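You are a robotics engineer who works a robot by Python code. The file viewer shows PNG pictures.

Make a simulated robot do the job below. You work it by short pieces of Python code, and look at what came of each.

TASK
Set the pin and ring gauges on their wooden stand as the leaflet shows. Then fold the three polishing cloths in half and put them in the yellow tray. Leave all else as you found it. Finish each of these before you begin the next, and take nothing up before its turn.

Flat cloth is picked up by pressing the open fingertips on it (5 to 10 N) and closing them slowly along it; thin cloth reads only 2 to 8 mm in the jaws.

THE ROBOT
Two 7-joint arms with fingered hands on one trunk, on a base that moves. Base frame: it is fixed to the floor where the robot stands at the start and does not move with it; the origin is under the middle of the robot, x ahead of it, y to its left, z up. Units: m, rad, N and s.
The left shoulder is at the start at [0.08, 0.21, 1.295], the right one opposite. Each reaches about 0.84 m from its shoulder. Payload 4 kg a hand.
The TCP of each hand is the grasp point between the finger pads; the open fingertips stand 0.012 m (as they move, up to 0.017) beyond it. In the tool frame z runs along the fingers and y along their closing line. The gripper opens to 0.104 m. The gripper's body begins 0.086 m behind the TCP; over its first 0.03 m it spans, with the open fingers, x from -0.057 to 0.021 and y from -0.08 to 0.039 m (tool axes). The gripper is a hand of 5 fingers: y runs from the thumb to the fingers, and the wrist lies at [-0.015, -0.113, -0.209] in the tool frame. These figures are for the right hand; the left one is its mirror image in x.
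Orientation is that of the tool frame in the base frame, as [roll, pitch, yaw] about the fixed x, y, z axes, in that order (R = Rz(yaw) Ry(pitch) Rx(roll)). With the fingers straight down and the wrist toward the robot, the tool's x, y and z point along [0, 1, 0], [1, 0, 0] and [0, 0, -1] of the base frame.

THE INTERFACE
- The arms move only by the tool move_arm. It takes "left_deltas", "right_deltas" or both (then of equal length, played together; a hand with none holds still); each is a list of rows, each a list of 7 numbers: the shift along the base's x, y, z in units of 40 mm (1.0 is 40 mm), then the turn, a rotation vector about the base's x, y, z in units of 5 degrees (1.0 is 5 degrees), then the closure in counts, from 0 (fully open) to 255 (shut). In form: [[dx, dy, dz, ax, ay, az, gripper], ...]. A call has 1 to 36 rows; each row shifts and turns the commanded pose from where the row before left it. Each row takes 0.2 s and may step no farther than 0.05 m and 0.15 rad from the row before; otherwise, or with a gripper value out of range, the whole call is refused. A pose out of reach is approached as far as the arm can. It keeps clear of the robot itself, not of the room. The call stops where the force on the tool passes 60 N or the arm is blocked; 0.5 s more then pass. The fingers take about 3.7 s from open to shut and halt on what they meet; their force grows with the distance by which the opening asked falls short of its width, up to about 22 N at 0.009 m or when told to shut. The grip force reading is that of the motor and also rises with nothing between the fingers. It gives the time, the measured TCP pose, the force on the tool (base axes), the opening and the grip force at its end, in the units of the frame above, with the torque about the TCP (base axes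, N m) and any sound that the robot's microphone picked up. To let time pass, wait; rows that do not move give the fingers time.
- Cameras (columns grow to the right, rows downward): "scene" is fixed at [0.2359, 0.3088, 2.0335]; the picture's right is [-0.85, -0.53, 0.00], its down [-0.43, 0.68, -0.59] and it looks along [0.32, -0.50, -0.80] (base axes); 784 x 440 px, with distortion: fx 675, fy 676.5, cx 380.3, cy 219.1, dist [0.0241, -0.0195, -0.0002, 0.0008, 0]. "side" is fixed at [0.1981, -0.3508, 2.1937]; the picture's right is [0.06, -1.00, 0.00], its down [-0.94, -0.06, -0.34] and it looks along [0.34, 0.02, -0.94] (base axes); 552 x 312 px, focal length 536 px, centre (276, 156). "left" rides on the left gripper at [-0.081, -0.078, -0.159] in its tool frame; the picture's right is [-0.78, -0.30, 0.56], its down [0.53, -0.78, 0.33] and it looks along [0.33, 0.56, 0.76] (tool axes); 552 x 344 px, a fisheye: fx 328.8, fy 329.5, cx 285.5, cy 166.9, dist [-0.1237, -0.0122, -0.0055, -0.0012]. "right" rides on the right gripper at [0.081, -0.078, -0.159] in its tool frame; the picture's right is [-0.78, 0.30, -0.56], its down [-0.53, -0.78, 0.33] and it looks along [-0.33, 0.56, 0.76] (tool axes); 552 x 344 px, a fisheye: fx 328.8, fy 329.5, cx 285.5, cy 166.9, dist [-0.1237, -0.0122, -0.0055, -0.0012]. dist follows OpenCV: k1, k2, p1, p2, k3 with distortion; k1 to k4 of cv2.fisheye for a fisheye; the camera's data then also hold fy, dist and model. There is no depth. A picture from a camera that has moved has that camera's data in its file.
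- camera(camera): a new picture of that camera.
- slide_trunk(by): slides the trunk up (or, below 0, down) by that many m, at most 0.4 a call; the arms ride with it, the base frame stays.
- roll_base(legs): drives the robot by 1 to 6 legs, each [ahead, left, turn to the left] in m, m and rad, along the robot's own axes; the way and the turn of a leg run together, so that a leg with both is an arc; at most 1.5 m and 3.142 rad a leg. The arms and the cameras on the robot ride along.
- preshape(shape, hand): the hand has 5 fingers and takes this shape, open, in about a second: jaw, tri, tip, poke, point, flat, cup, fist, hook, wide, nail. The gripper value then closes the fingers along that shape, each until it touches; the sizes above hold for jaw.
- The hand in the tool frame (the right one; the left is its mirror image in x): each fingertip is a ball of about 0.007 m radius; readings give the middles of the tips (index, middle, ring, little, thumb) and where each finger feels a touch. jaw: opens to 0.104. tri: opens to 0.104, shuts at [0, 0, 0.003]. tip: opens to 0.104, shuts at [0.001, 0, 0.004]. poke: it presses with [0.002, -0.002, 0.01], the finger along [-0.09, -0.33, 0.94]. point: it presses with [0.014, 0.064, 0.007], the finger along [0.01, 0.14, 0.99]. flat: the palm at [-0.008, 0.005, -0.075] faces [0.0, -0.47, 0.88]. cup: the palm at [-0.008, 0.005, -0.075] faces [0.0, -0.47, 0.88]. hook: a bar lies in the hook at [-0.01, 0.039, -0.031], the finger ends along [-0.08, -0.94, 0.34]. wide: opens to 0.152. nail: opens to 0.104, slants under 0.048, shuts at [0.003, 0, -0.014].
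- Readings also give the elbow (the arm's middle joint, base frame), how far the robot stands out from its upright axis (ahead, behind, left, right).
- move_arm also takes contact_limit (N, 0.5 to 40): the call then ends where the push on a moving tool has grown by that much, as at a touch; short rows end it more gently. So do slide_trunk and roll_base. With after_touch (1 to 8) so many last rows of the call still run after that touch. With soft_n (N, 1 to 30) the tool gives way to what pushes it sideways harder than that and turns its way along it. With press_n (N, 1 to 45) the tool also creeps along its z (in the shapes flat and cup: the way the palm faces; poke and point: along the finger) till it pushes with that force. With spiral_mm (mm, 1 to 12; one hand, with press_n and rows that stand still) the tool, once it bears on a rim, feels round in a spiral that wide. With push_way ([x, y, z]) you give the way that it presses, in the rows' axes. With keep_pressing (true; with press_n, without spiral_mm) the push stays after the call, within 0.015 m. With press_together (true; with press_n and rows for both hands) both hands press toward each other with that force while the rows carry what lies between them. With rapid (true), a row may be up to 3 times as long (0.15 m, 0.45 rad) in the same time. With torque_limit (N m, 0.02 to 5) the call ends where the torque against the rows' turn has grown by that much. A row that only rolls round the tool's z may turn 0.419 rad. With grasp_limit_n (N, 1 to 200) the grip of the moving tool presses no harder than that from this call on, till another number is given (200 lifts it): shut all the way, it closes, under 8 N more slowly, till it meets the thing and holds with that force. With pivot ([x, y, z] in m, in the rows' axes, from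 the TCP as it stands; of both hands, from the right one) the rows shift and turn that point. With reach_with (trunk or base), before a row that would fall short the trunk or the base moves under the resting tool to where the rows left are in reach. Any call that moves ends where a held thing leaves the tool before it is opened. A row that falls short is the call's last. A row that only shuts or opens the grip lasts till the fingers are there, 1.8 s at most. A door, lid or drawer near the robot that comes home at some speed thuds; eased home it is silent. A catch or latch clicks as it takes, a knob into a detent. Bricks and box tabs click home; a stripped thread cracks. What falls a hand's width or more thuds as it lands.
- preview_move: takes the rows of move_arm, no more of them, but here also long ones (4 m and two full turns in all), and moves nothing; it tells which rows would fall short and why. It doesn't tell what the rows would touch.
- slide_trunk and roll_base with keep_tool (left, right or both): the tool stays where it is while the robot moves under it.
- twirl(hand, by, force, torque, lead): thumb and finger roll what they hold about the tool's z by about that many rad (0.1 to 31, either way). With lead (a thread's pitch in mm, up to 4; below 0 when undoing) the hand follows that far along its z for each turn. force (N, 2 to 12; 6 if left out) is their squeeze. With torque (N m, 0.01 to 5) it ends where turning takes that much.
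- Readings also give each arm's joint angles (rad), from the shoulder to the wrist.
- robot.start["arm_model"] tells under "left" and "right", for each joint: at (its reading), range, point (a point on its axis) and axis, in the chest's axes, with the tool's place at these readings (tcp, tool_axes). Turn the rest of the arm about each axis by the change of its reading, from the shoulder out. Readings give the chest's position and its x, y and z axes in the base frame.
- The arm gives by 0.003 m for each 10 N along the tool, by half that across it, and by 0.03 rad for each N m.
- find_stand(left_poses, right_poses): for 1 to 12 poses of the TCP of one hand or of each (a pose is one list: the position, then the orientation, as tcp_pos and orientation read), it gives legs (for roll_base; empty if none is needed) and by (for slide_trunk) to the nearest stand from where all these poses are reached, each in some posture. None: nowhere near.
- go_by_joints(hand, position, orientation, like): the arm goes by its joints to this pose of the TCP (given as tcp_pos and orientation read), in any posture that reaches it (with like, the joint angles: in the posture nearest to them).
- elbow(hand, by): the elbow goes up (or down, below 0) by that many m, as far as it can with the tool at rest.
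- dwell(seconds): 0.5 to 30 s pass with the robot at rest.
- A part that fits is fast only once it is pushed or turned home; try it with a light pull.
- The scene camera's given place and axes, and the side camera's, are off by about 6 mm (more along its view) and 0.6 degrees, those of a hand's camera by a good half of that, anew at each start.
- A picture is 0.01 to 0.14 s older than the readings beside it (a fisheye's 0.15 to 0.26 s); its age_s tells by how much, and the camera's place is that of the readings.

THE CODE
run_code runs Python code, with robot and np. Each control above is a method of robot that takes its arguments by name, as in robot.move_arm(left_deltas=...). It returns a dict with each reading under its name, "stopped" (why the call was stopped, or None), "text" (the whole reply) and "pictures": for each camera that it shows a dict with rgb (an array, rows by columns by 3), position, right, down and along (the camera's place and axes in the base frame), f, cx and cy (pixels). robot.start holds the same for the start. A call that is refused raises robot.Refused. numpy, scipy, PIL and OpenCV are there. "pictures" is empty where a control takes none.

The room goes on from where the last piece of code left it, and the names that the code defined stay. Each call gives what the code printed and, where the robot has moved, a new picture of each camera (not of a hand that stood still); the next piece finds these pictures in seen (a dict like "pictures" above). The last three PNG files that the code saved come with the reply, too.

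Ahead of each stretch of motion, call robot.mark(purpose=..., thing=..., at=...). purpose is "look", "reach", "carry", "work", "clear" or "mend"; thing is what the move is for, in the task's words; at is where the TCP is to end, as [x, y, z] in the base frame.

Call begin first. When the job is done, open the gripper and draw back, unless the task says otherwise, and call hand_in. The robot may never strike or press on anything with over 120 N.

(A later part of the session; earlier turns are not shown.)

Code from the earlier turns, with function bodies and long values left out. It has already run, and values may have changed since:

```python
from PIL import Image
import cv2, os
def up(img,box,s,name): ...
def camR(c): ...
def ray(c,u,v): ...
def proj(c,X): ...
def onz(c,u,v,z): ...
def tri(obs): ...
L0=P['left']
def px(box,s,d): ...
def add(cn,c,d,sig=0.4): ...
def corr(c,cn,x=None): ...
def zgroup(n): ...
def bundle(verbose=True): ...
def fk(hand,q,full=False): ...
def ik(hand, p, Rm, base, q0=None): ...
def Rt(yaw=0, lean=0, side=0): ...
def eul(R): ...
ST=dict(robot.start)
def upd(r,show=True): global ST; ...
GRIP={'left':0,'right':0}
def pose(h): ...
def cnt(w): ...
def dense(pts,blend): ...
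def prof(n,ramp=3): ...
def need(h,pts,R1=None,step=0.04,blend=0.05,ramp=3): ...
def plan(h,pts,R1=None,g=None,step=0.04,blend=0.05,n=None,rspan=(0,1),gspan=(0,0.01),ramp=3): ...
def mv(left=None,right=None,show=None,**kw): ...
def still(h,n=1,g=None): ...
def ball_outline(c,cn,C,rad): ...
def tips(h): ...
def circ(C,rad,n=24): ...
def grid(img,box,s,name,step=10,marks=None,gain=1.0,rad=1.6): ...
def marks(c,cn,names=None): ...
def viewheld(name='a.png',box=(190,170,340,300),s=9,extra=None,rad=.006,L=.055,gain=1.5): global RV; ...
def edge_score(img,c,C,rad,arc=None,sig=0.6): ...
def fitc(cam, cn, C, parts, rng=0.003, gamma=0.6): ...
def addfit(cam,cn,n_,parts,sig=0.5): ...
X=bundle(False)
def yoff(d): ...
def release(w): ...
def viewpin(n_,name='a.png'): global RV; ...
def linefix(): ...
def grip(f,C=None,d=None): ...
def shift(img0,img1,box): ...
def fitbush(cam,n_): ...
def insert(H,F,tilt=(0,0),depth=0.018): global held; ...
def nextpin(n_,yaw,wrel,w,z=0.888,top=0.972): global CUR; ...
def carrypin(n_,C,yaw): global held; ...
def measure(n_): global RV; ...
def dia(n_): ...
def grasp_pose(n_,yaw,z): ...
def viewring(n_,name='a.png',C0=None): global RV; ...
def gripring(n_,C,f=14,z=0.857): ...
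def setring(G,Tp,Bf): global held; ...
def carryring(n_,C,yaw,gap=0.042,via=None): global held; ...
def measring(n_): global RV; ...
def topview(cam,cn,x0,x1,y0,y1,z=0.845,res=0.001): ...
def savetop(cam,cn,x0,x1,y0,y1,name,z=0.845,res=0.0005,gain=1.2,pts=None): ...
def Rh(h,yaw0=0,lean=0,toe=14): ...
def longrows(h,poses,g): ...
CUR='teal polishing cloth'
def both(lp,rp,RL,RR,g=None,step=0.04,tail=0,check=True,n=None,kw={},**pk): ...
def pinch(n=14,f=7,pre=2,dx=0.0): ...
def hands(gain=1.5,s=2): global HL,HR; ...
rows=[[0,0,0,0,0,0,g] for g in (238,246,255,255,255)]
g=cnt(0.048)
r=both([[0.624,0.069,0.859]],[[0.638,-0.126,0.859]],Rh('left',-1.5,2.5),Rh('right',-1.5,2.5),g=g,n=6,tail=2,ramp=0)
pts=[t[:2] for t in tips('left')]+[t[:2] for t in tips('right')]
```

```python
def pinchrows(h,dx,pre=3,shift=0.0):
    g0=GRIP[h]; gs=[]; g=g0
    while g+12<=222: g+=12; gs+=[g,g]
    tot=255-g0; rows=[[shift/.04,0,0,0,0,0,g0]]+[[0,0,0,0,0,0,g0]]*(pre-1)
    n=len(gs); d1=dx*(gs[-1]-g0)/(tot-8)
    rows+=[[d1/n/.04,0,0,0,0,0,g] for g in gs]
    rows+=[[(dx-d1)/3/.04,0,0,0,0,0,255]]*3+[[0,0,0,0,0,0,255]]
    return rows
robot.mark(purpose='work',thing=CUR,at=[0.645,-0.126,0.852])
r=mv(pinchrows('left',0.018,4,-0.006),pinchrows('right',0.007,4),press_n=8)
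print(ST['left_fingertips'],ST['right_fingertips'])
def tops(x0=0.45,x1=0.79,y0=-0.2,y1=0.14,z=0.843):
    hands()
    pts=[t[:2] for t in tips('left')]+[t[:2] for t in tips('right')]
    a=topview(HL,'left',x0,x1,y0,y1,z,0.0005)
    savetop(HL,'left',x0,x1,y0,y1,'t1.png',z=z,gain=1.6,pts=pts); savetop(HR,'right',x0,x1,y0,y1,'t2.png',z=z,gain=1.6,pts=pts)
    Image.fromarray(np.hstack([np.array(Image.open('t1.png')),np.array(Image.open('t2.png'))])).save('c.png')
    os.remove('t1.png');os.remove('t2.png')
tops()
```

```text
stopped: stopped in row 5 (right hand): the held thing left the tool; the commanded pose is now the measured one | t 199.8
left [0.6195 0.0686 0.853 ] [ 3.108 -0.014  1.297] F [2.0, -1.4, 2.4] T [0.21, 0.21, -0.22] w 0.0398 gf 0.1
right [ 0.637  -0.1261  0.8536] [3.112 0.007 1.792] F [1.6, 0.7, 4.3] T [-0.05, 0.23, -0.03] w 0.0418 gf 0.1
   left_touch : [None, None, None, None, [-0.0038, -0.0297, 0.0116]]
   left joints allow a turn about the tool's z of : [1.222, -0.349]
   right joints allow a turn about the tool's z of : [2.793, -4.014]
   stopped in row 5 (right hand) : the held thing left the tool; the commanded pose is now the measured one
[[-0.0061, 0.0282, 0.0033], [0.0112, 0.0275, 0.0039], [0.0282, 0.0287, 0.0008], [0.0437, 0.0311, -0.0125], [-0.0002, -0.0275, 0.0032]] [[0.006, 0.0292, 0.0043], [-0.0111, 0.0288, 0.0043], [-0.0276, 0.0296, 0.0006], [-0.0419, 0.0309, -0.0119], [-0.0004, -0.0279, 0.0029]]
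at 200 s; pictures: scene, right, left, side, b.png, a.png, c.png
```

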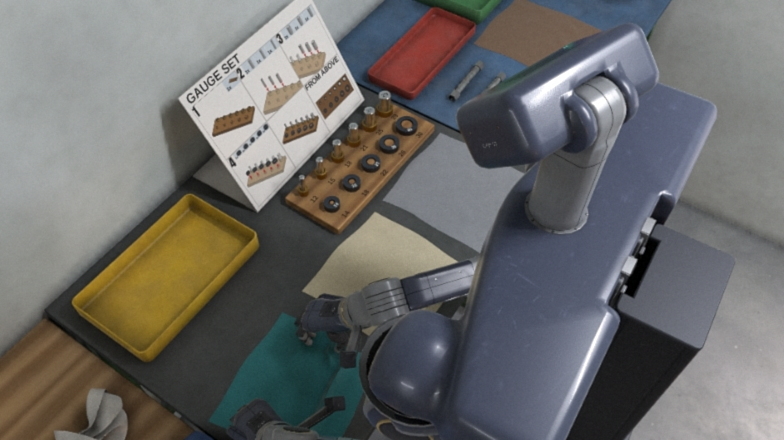

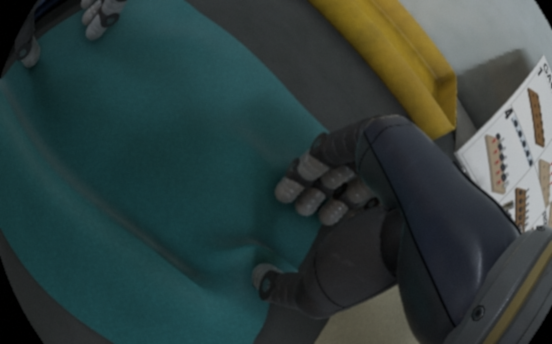

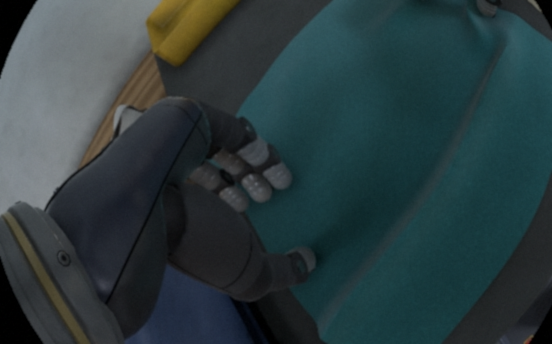

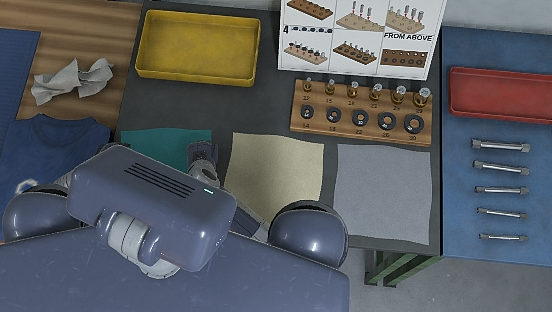

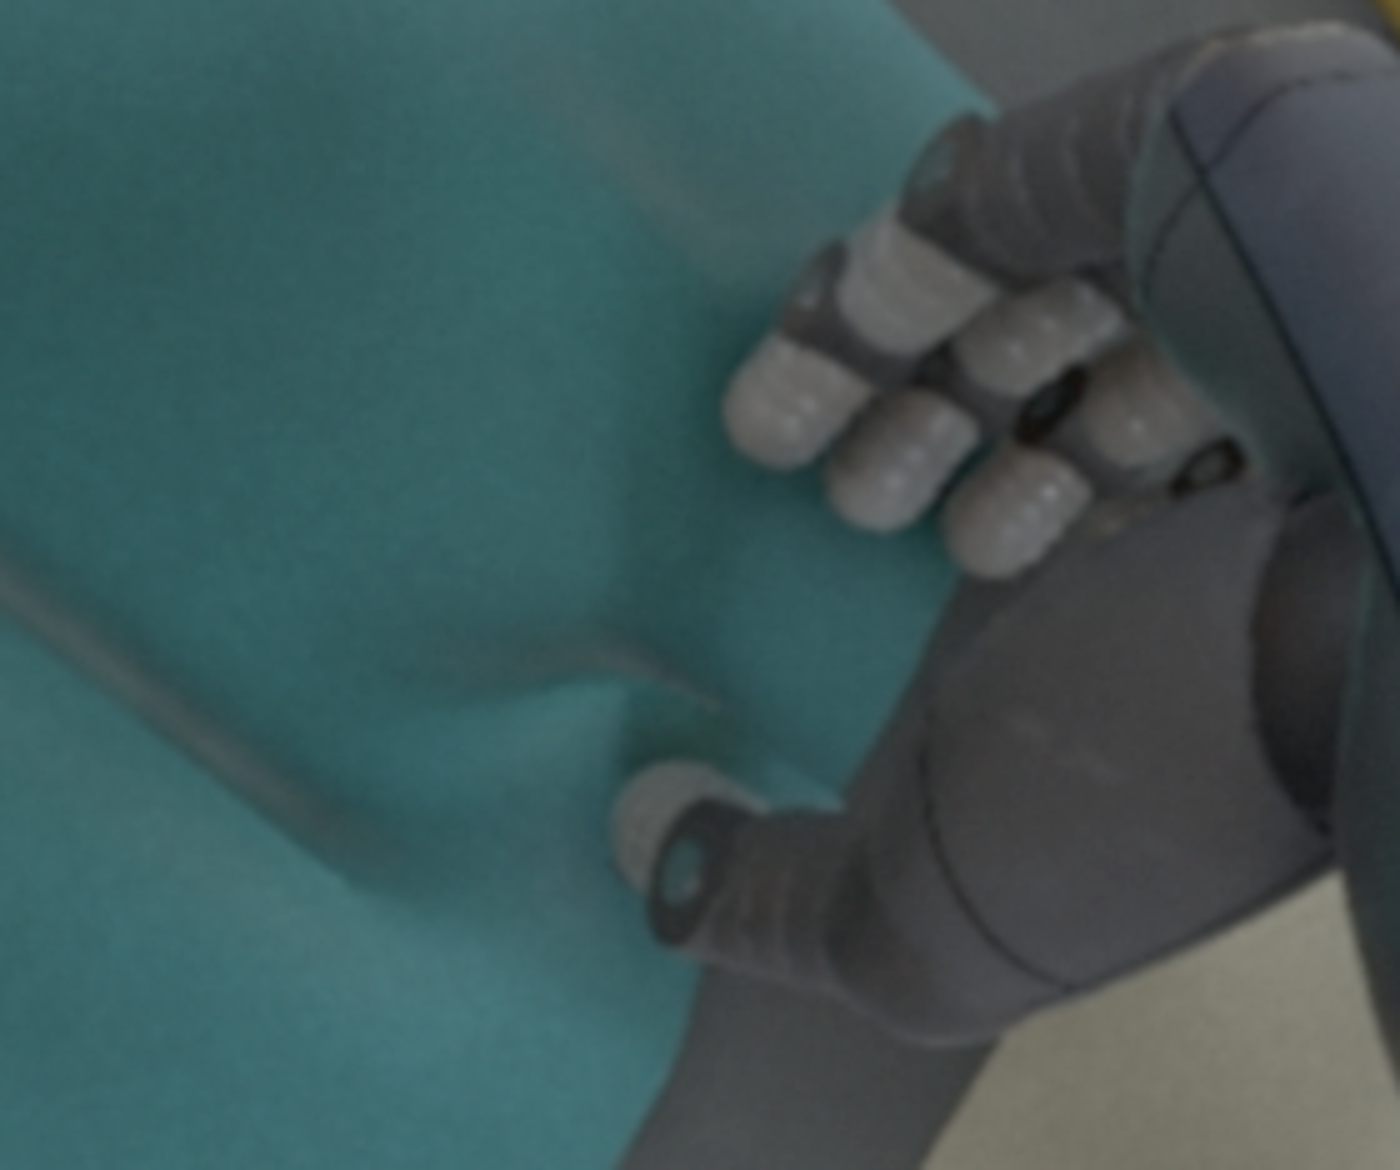

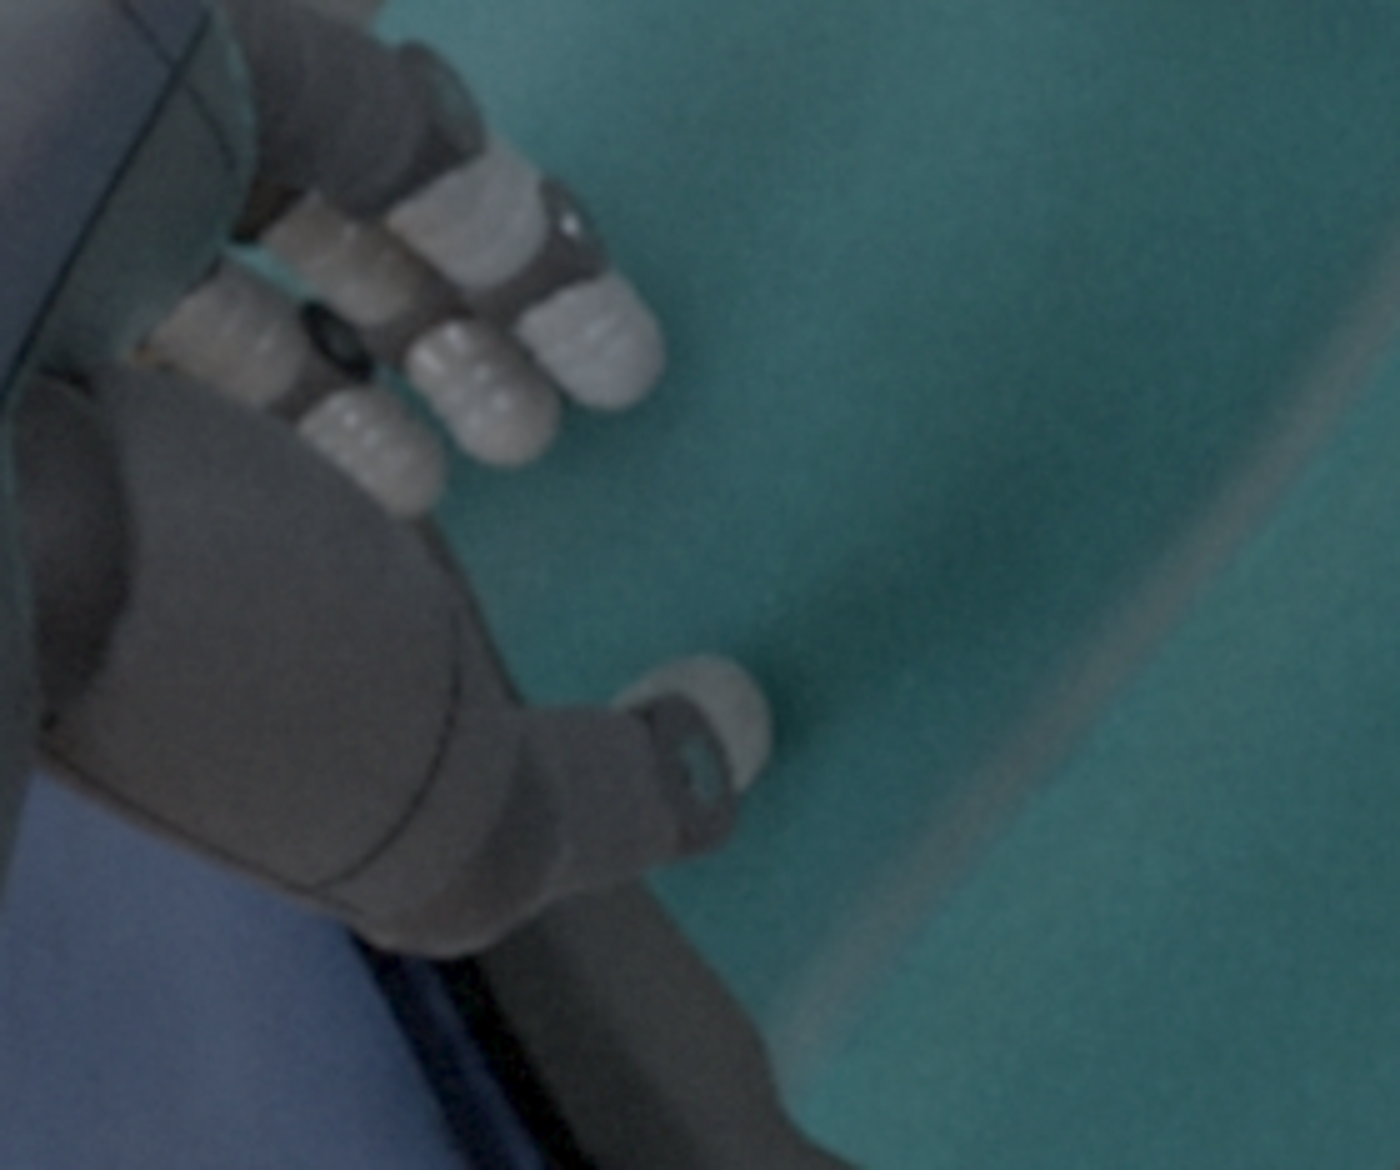

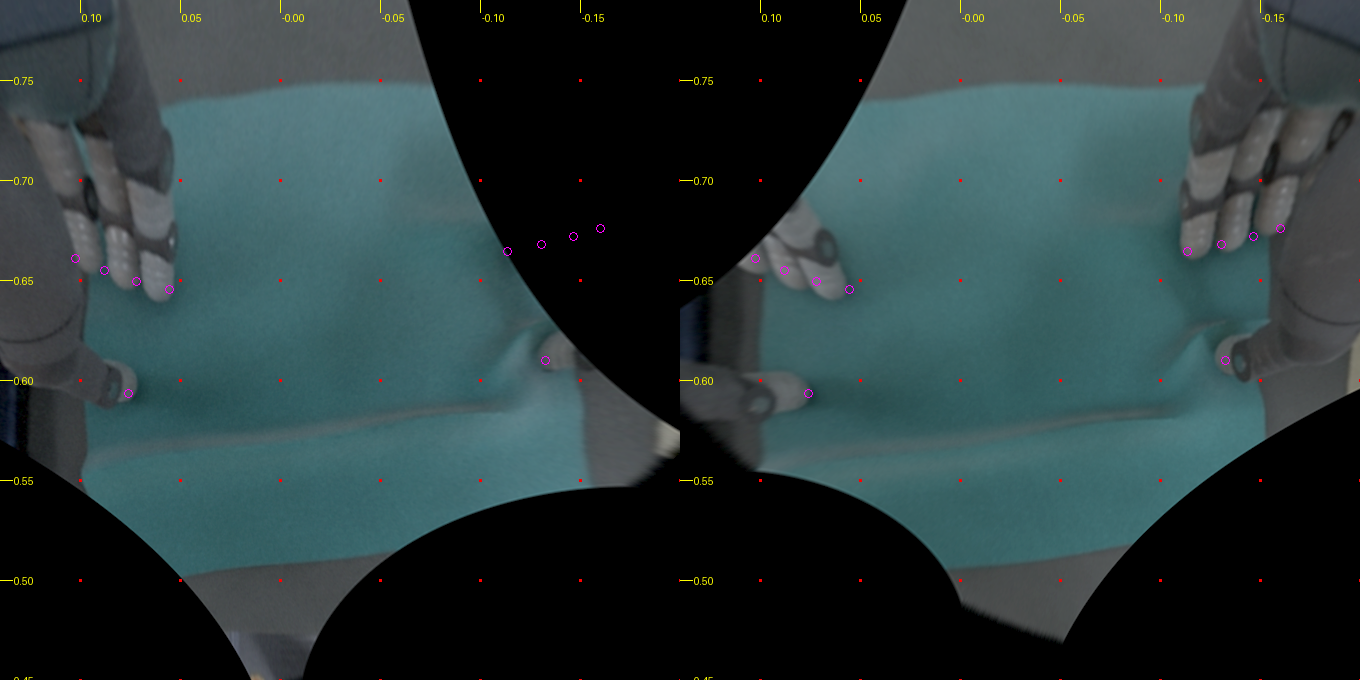

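```python
def pinchrows(h,dx,pre=3,g0=None,rep=1):
    g0=g0 or round(cnt(ST[h+'_gripper_width'])); 
    gs=list(np.repeat(np.round(np.linspace(g0,221,max(1,int((221-g0)//11))+1)[1:]),rep)) if g0<212 else []
    rows=[[0,0,0,0,0,0,g0]]*pre
    d1=dx*(221-g0)/(247-g0) if gs else 0
    rows+=[[d1/len(gs)/.04,0,0,0,0,0,g] for g in gs]
    rows+=[[(dx-d1)/3/.04,0,0,0,0,0,255]]*3+[[0,0,0,0,0,0,255]]
    return rows
r=mv(pinchrows('left',0.016,4,156,2),pinchrows('right',0.008,4,156,2),press_n=8)
print(ST['left_fingertips'],ST['right_fingertips'])
tops()
```

```text
stopped: stopped in row 15 (left hand): the held thing left the tool; the commanded pose is now the measured one | t 203.6
left [0.6299 0.0677 0.8517] [ 3.1   -0.011  1.299] F [-0.4, -1.5, 6.5] T [0.07, -0.11, 0.14] w 0.002 gf 0.1
right [ 0.6412 -0.1262  0.8534] [3.11  0.009 1.792] F [-1.0, -0.7, 3.4] T [0.18, 0.02, 0.04] w 0.006 gf 0.1
   left_touch : [None, None, None, None, [-0.003, -0.0033, 0.0079]]
   left joints allow a turn about the tool's z of : [1.396, -0.524]
   right joints allow a turn about the tool's z of : [2.793, -4.014]
   stopped in row 15 (left hand) : the held thing left the tool; the commanded pose is now the measured one
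[[-0.0065, 0.0077, 0.0043], [0.0109, 0.0099, 0.0045], [0.0276, 0.0066, -0.0001], [0.0429, 0.0073, -0.0121], [-0.0005, -0.004, 0.0017]] [[0.0062, 0.0096, 0.0043], [-0.0104, 0.01, 0.0042], [-0.0278, 0.0065, 0.0004], [-0.0424, 0.0079, -0.0119], [0.0008, -0.0114, 0.0034]]
at 204 s; pictures: scene, right, left, side, b.png, a.png, c.png
```

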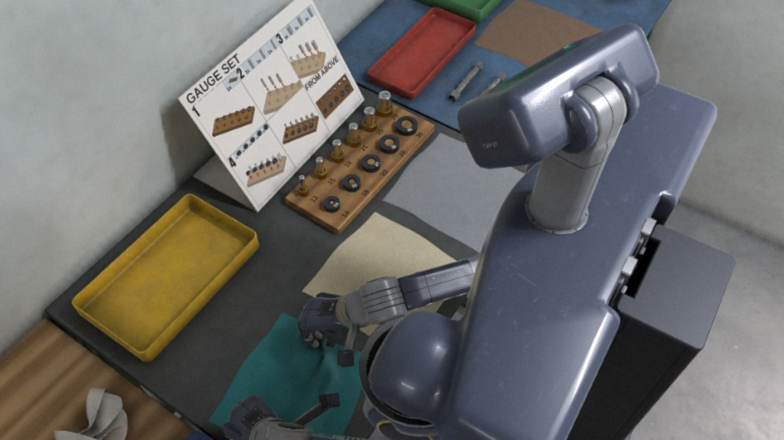

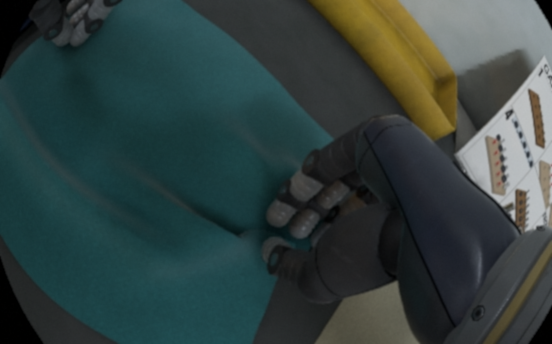

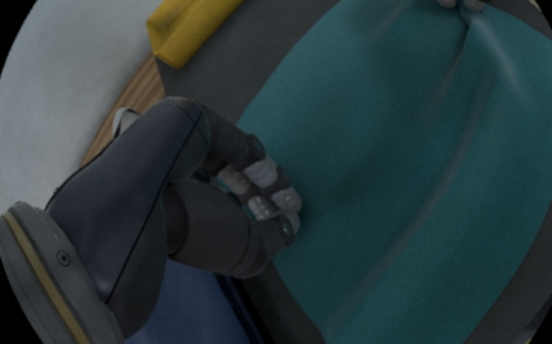

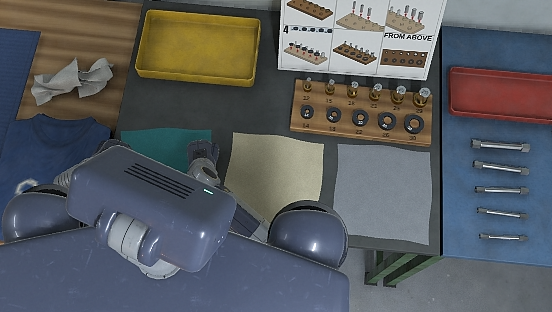

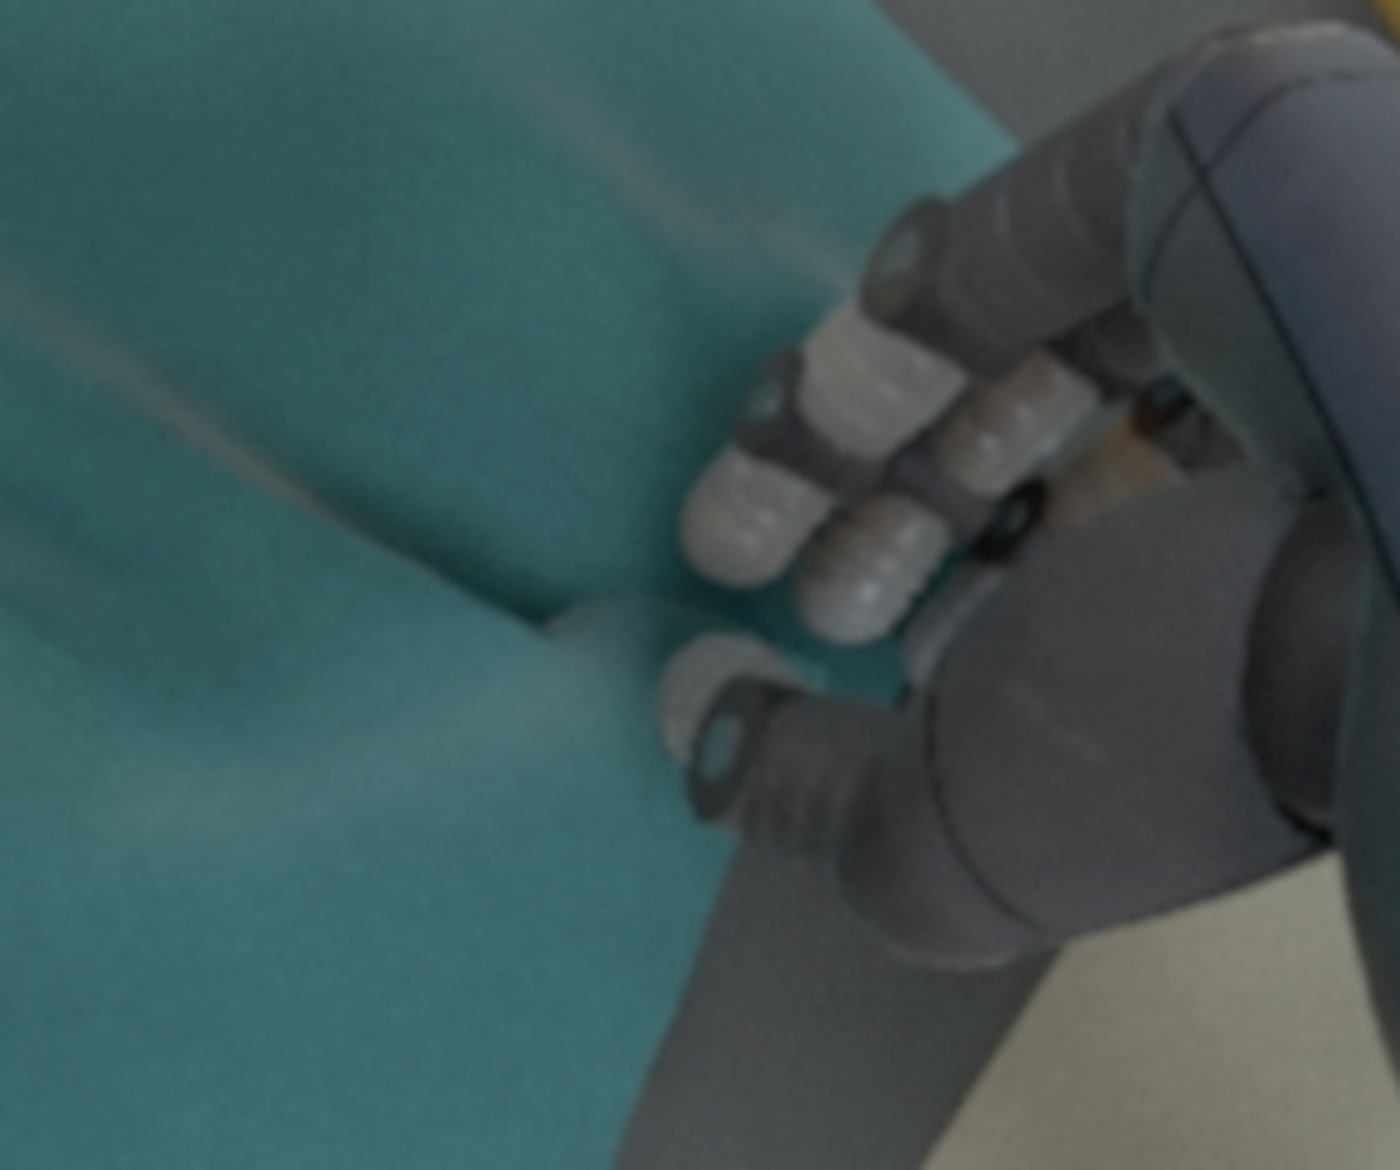

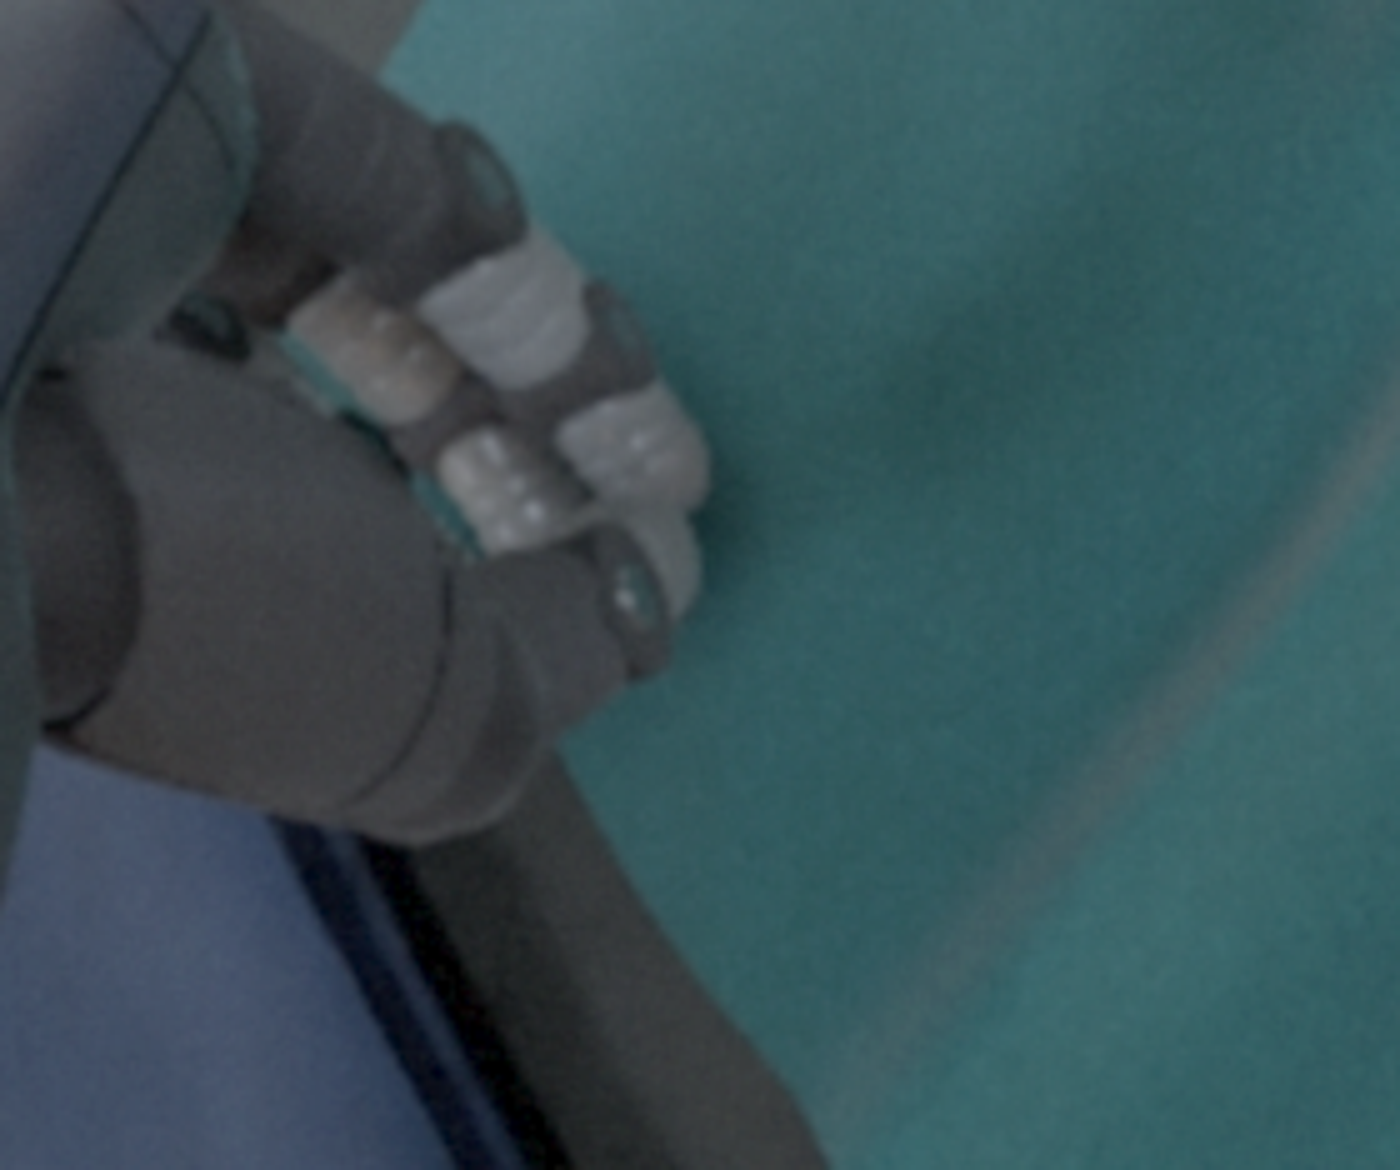

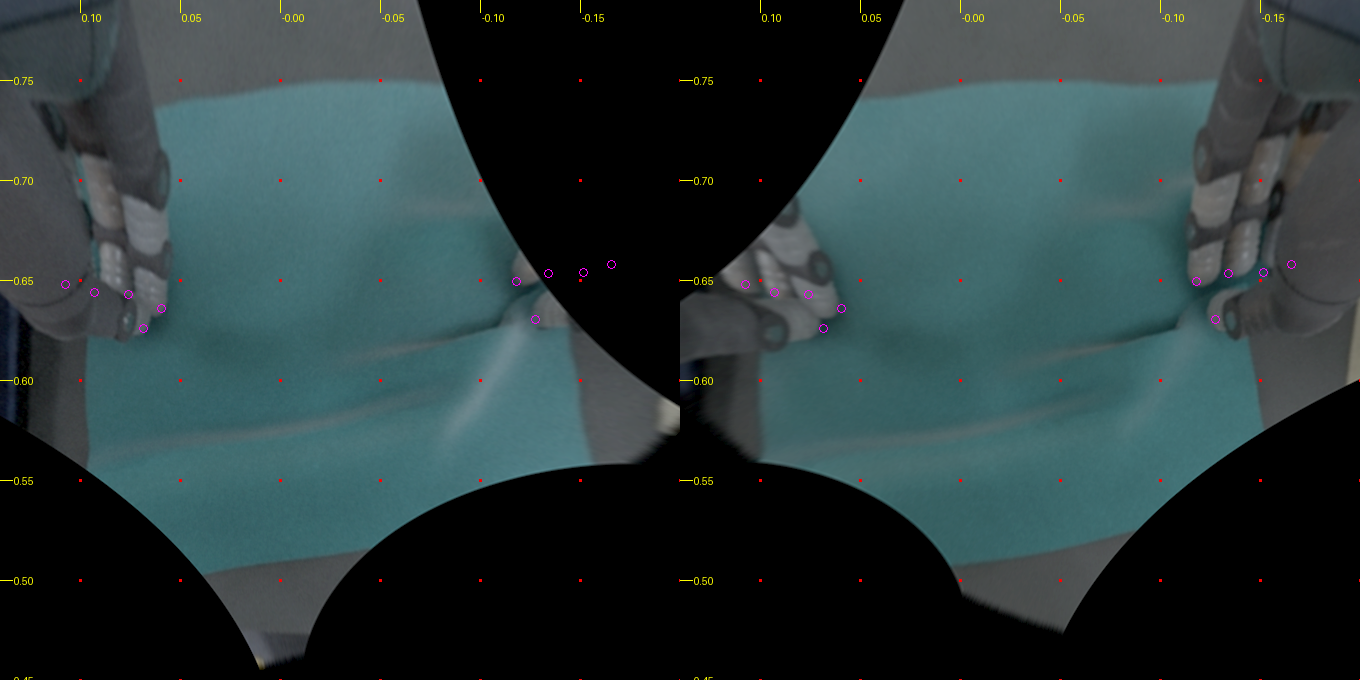

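```python
Sn=seen['scene']
grid(Sn['rgb'],(200,300,380,440),8,'a.png',gain=1.8,step=20)
a=HL['rgb'].astype(float); a=np.clip((a-20)*2.4,0,255).astype(np.uint8)
grid(a,(250,0,552,344),4,'b.png',step=20)
a=HR['rgb'].astype(float); a=np.clip((a-20)*2.4,0,255).astype(np.uint8)
grid(a,(0,0,340,344),4,'c.png',step=20)
```

```text
at 204 s; pictures: a.png, b.png, c.png
```

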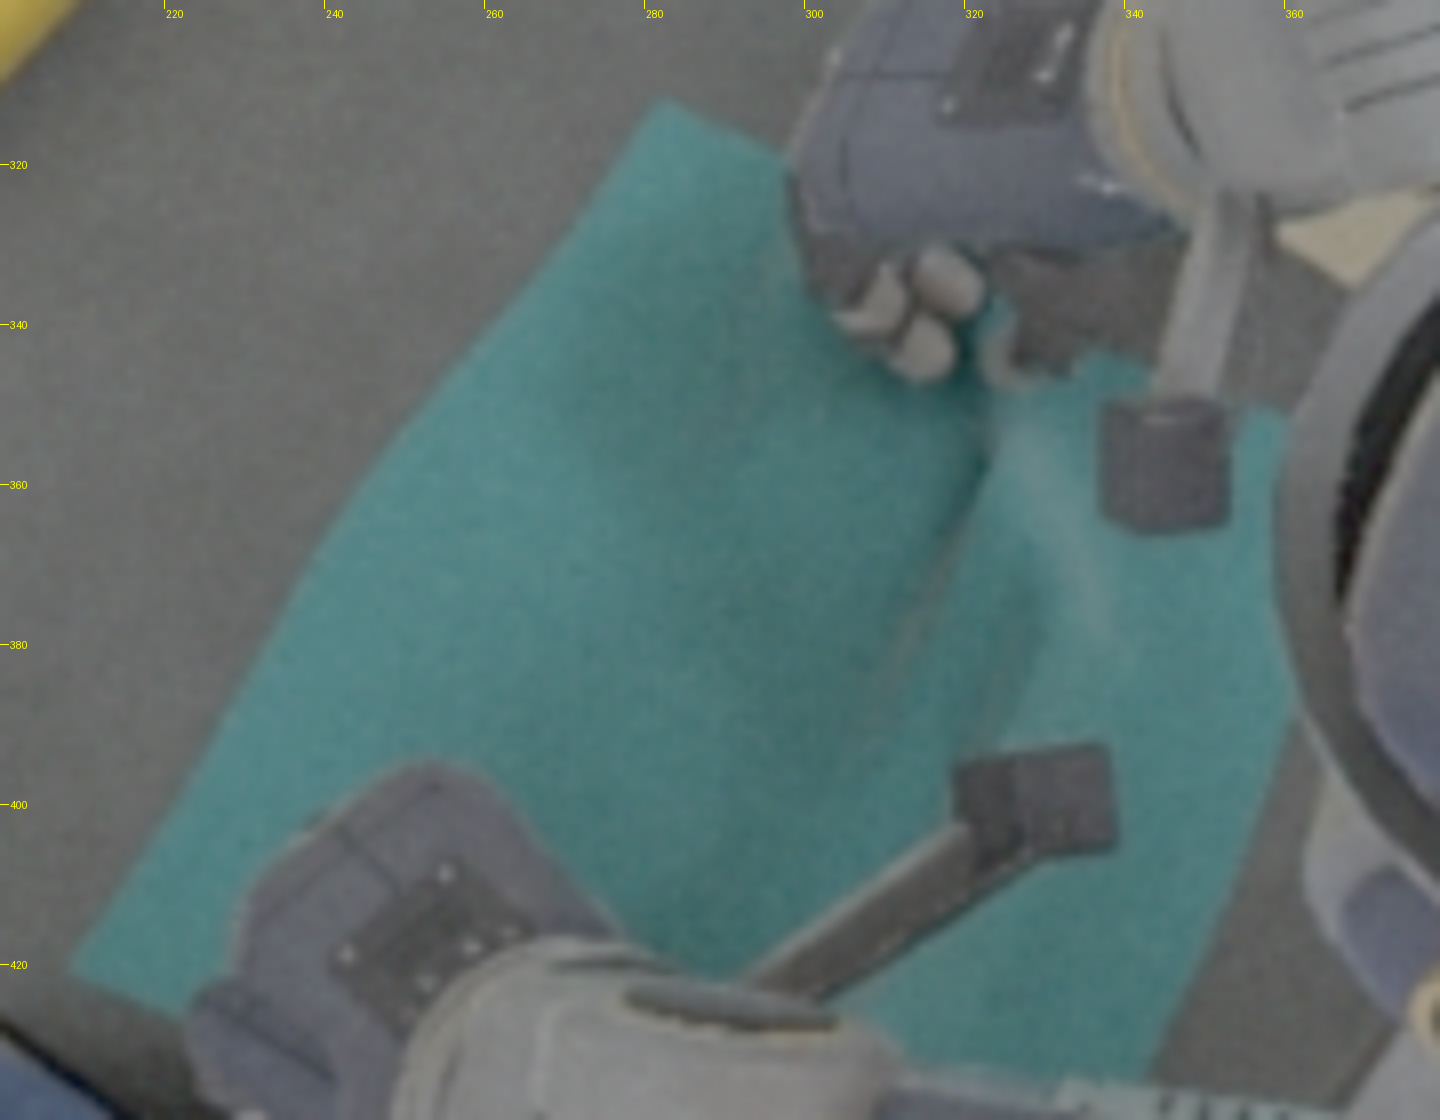

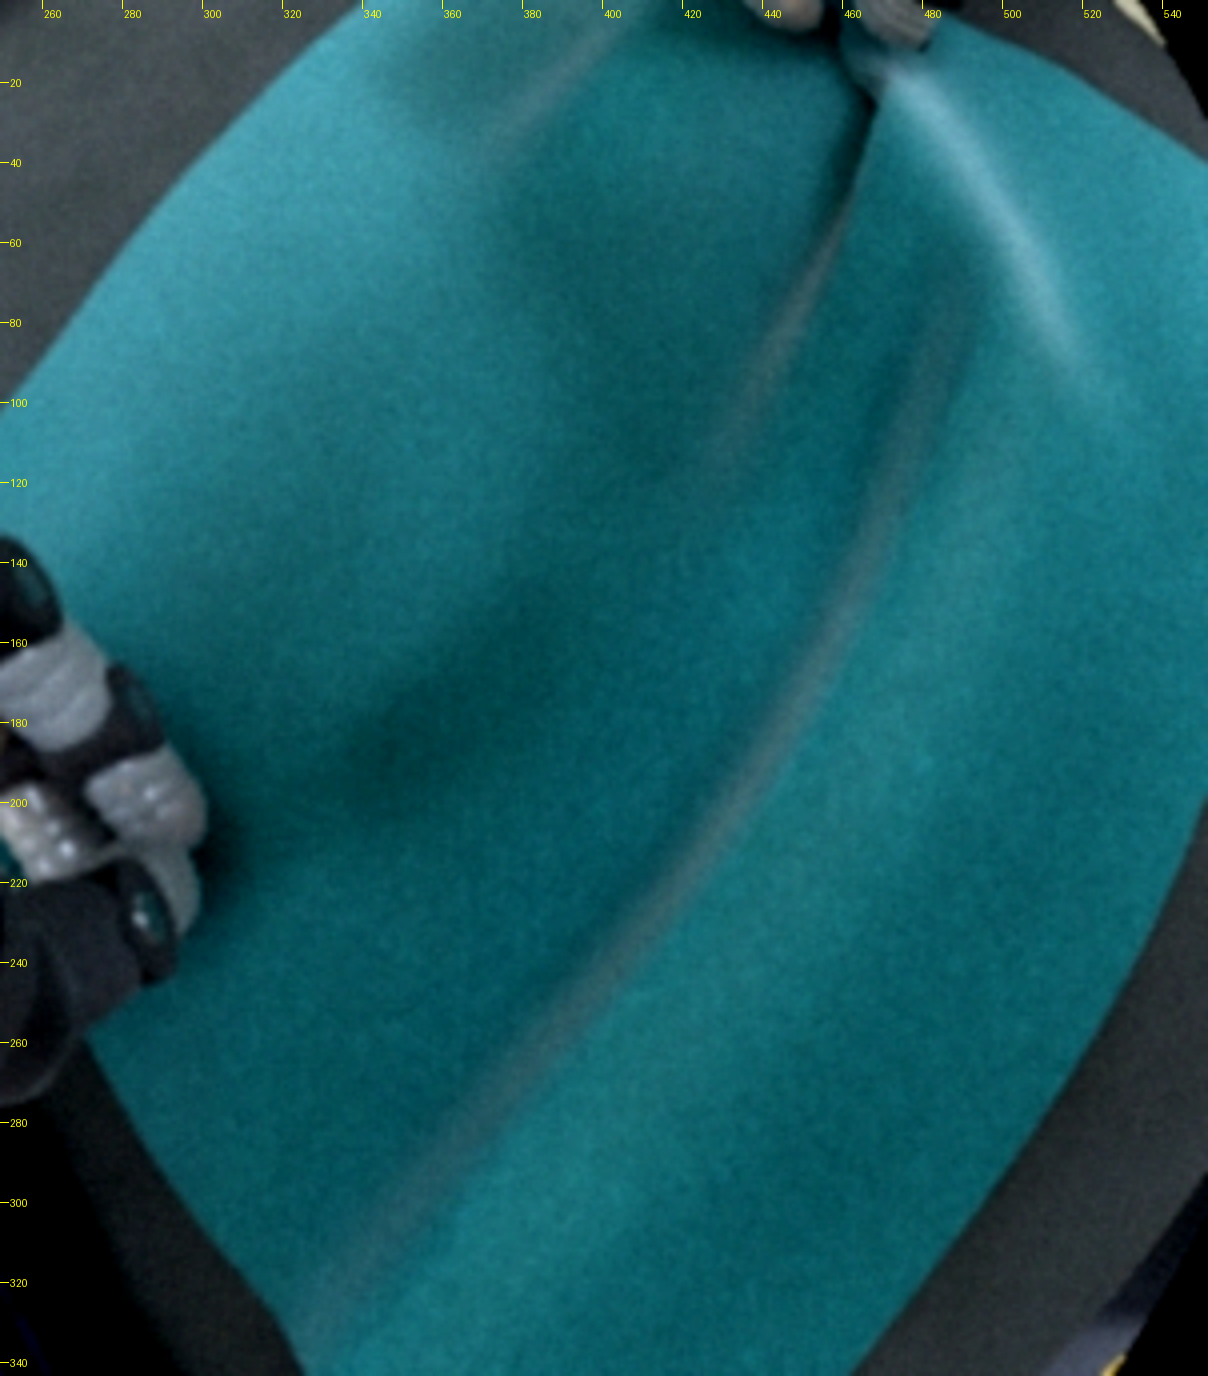

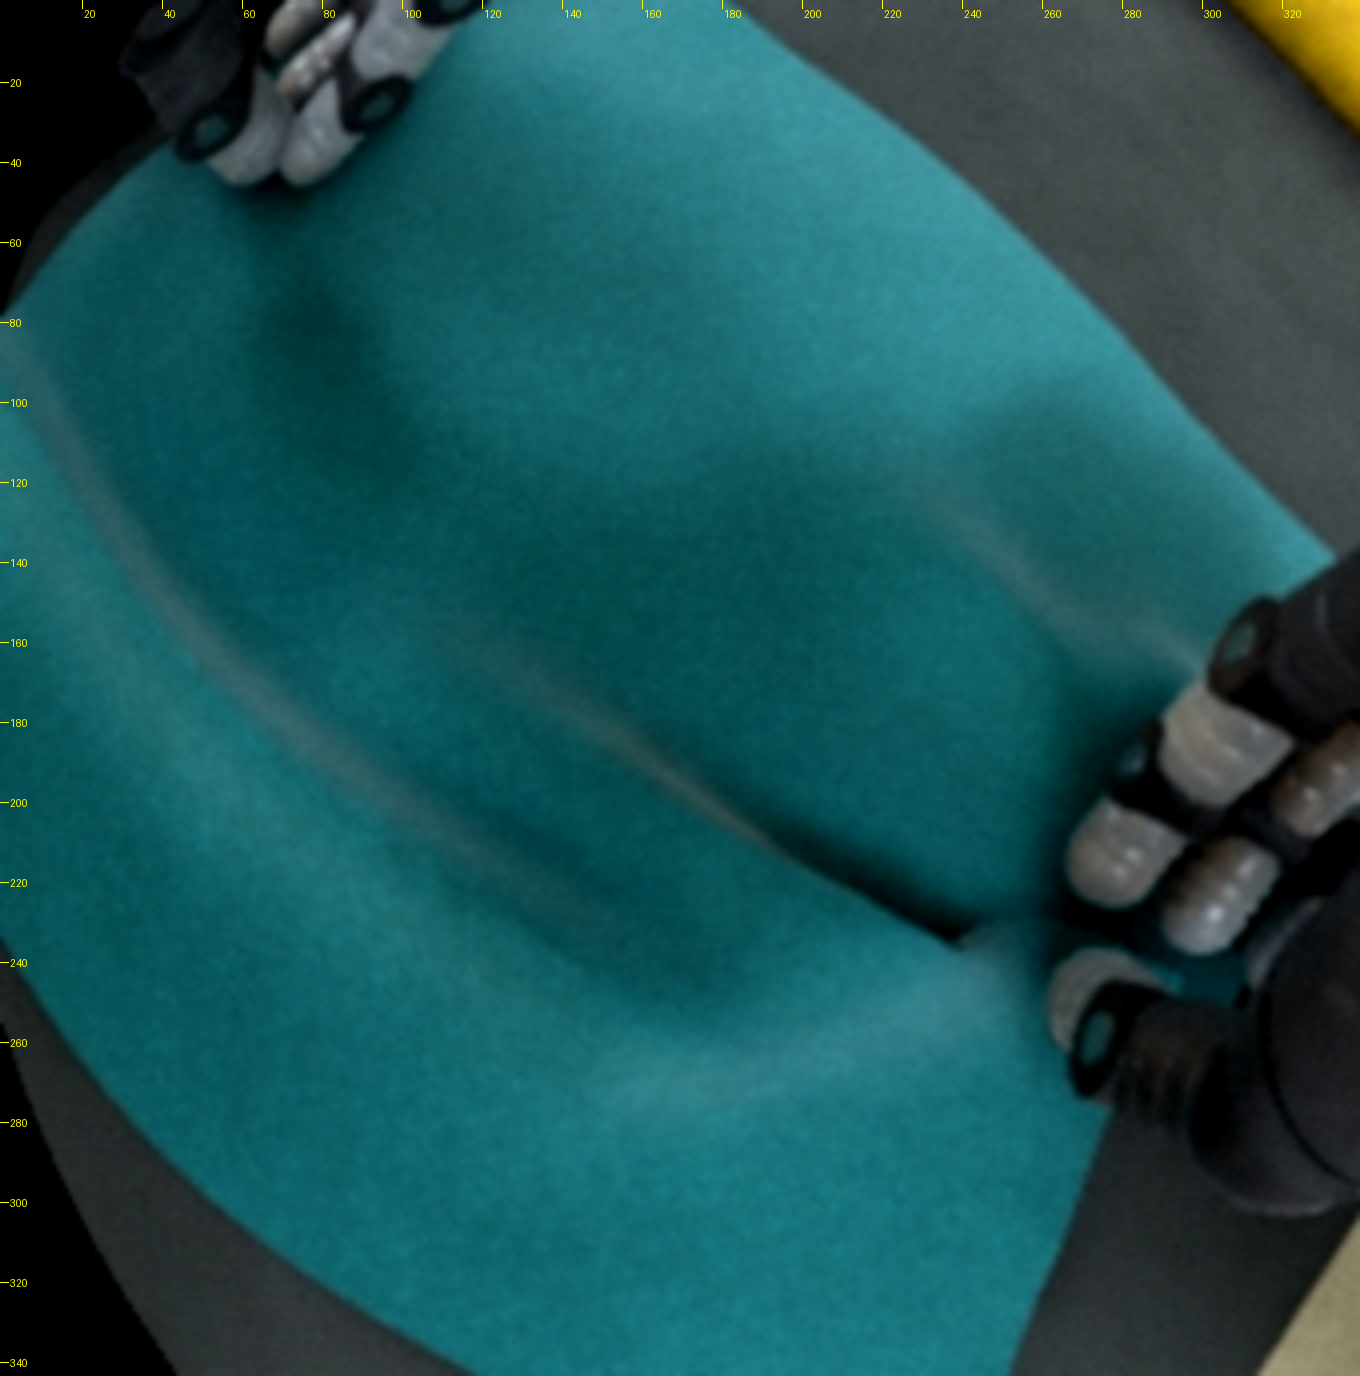

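```python
robot.mark(purpose='mend',thing=CUR,at=[0.612,0.068,0.86])
GRIP['left']=250
p,R=pose('left')
ll=plan('left',[p+[0,0,0.009],[0.612,0.068,0.8615]],Rh('left',-1.5,1.4),g=cnt(0.068),n=13,blend=0.004,gspan=(0.15,0.2),ramp=0)
ll=[[0,0,0.008/.04,0,0,0,250]]+plan('left',[[0.612,0.068,0.8535]],Rh('left',-1.5,1.4),g=cnt(0.068),n=12,ramp=0)
r=mv(ll,still('right',len(ll),255))
print(ST['left_fingertips'],ST['right_fingertips']); print(tips('left'))
tops()
```

```text
stopped: None | t 206.7
left [0.6118 0.0686 0.8594] [ 3.117 -0.01   1.299] F [1.2, -1.0, 0.2] T [0.23, 0.32, 0.03] w 0.067 gf 0.2
right [ 0.6413 -0.1263  0.8529] [3.11  0.009 1.792] F [-0.5, -1.6, 2.4] T [0.46, -0.07, -0.02] w 0.0 gf 21.9
   left joints allow a turn about the tool's z of : [1.222, -0.349]
   right joints allow a turn about the tool's z of : [2.793, -4.014]
[[-0.0056, 0.041, 0.0039], [0.0106, 0.0402, 0.0042], [0.026, 0.042, 0.001], [0.0423, 0.043, -0.0114], [-0.0005, -0.0415, 0.0023]] [[0.0048, 0.0026, 0.0042], [-0.0117, 0.0007, 0.0048], [-0.0282, 0.0002, 0.0002], [-0.0425, 0.0019, -0.012], [-0.0017, -0.0012, 0.0021]]
[[0.6499 0.0522 0.8565]
 [0.6535 0.068  0.8563]
 [0.6592 0.0824 0.8597]
 [0.6643 0.0978 0.8723]
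 [0.5718 0.0793 0.8561]]
at 207 s; pictures: scene, right, left, side, b.png, a.png, c.png
```

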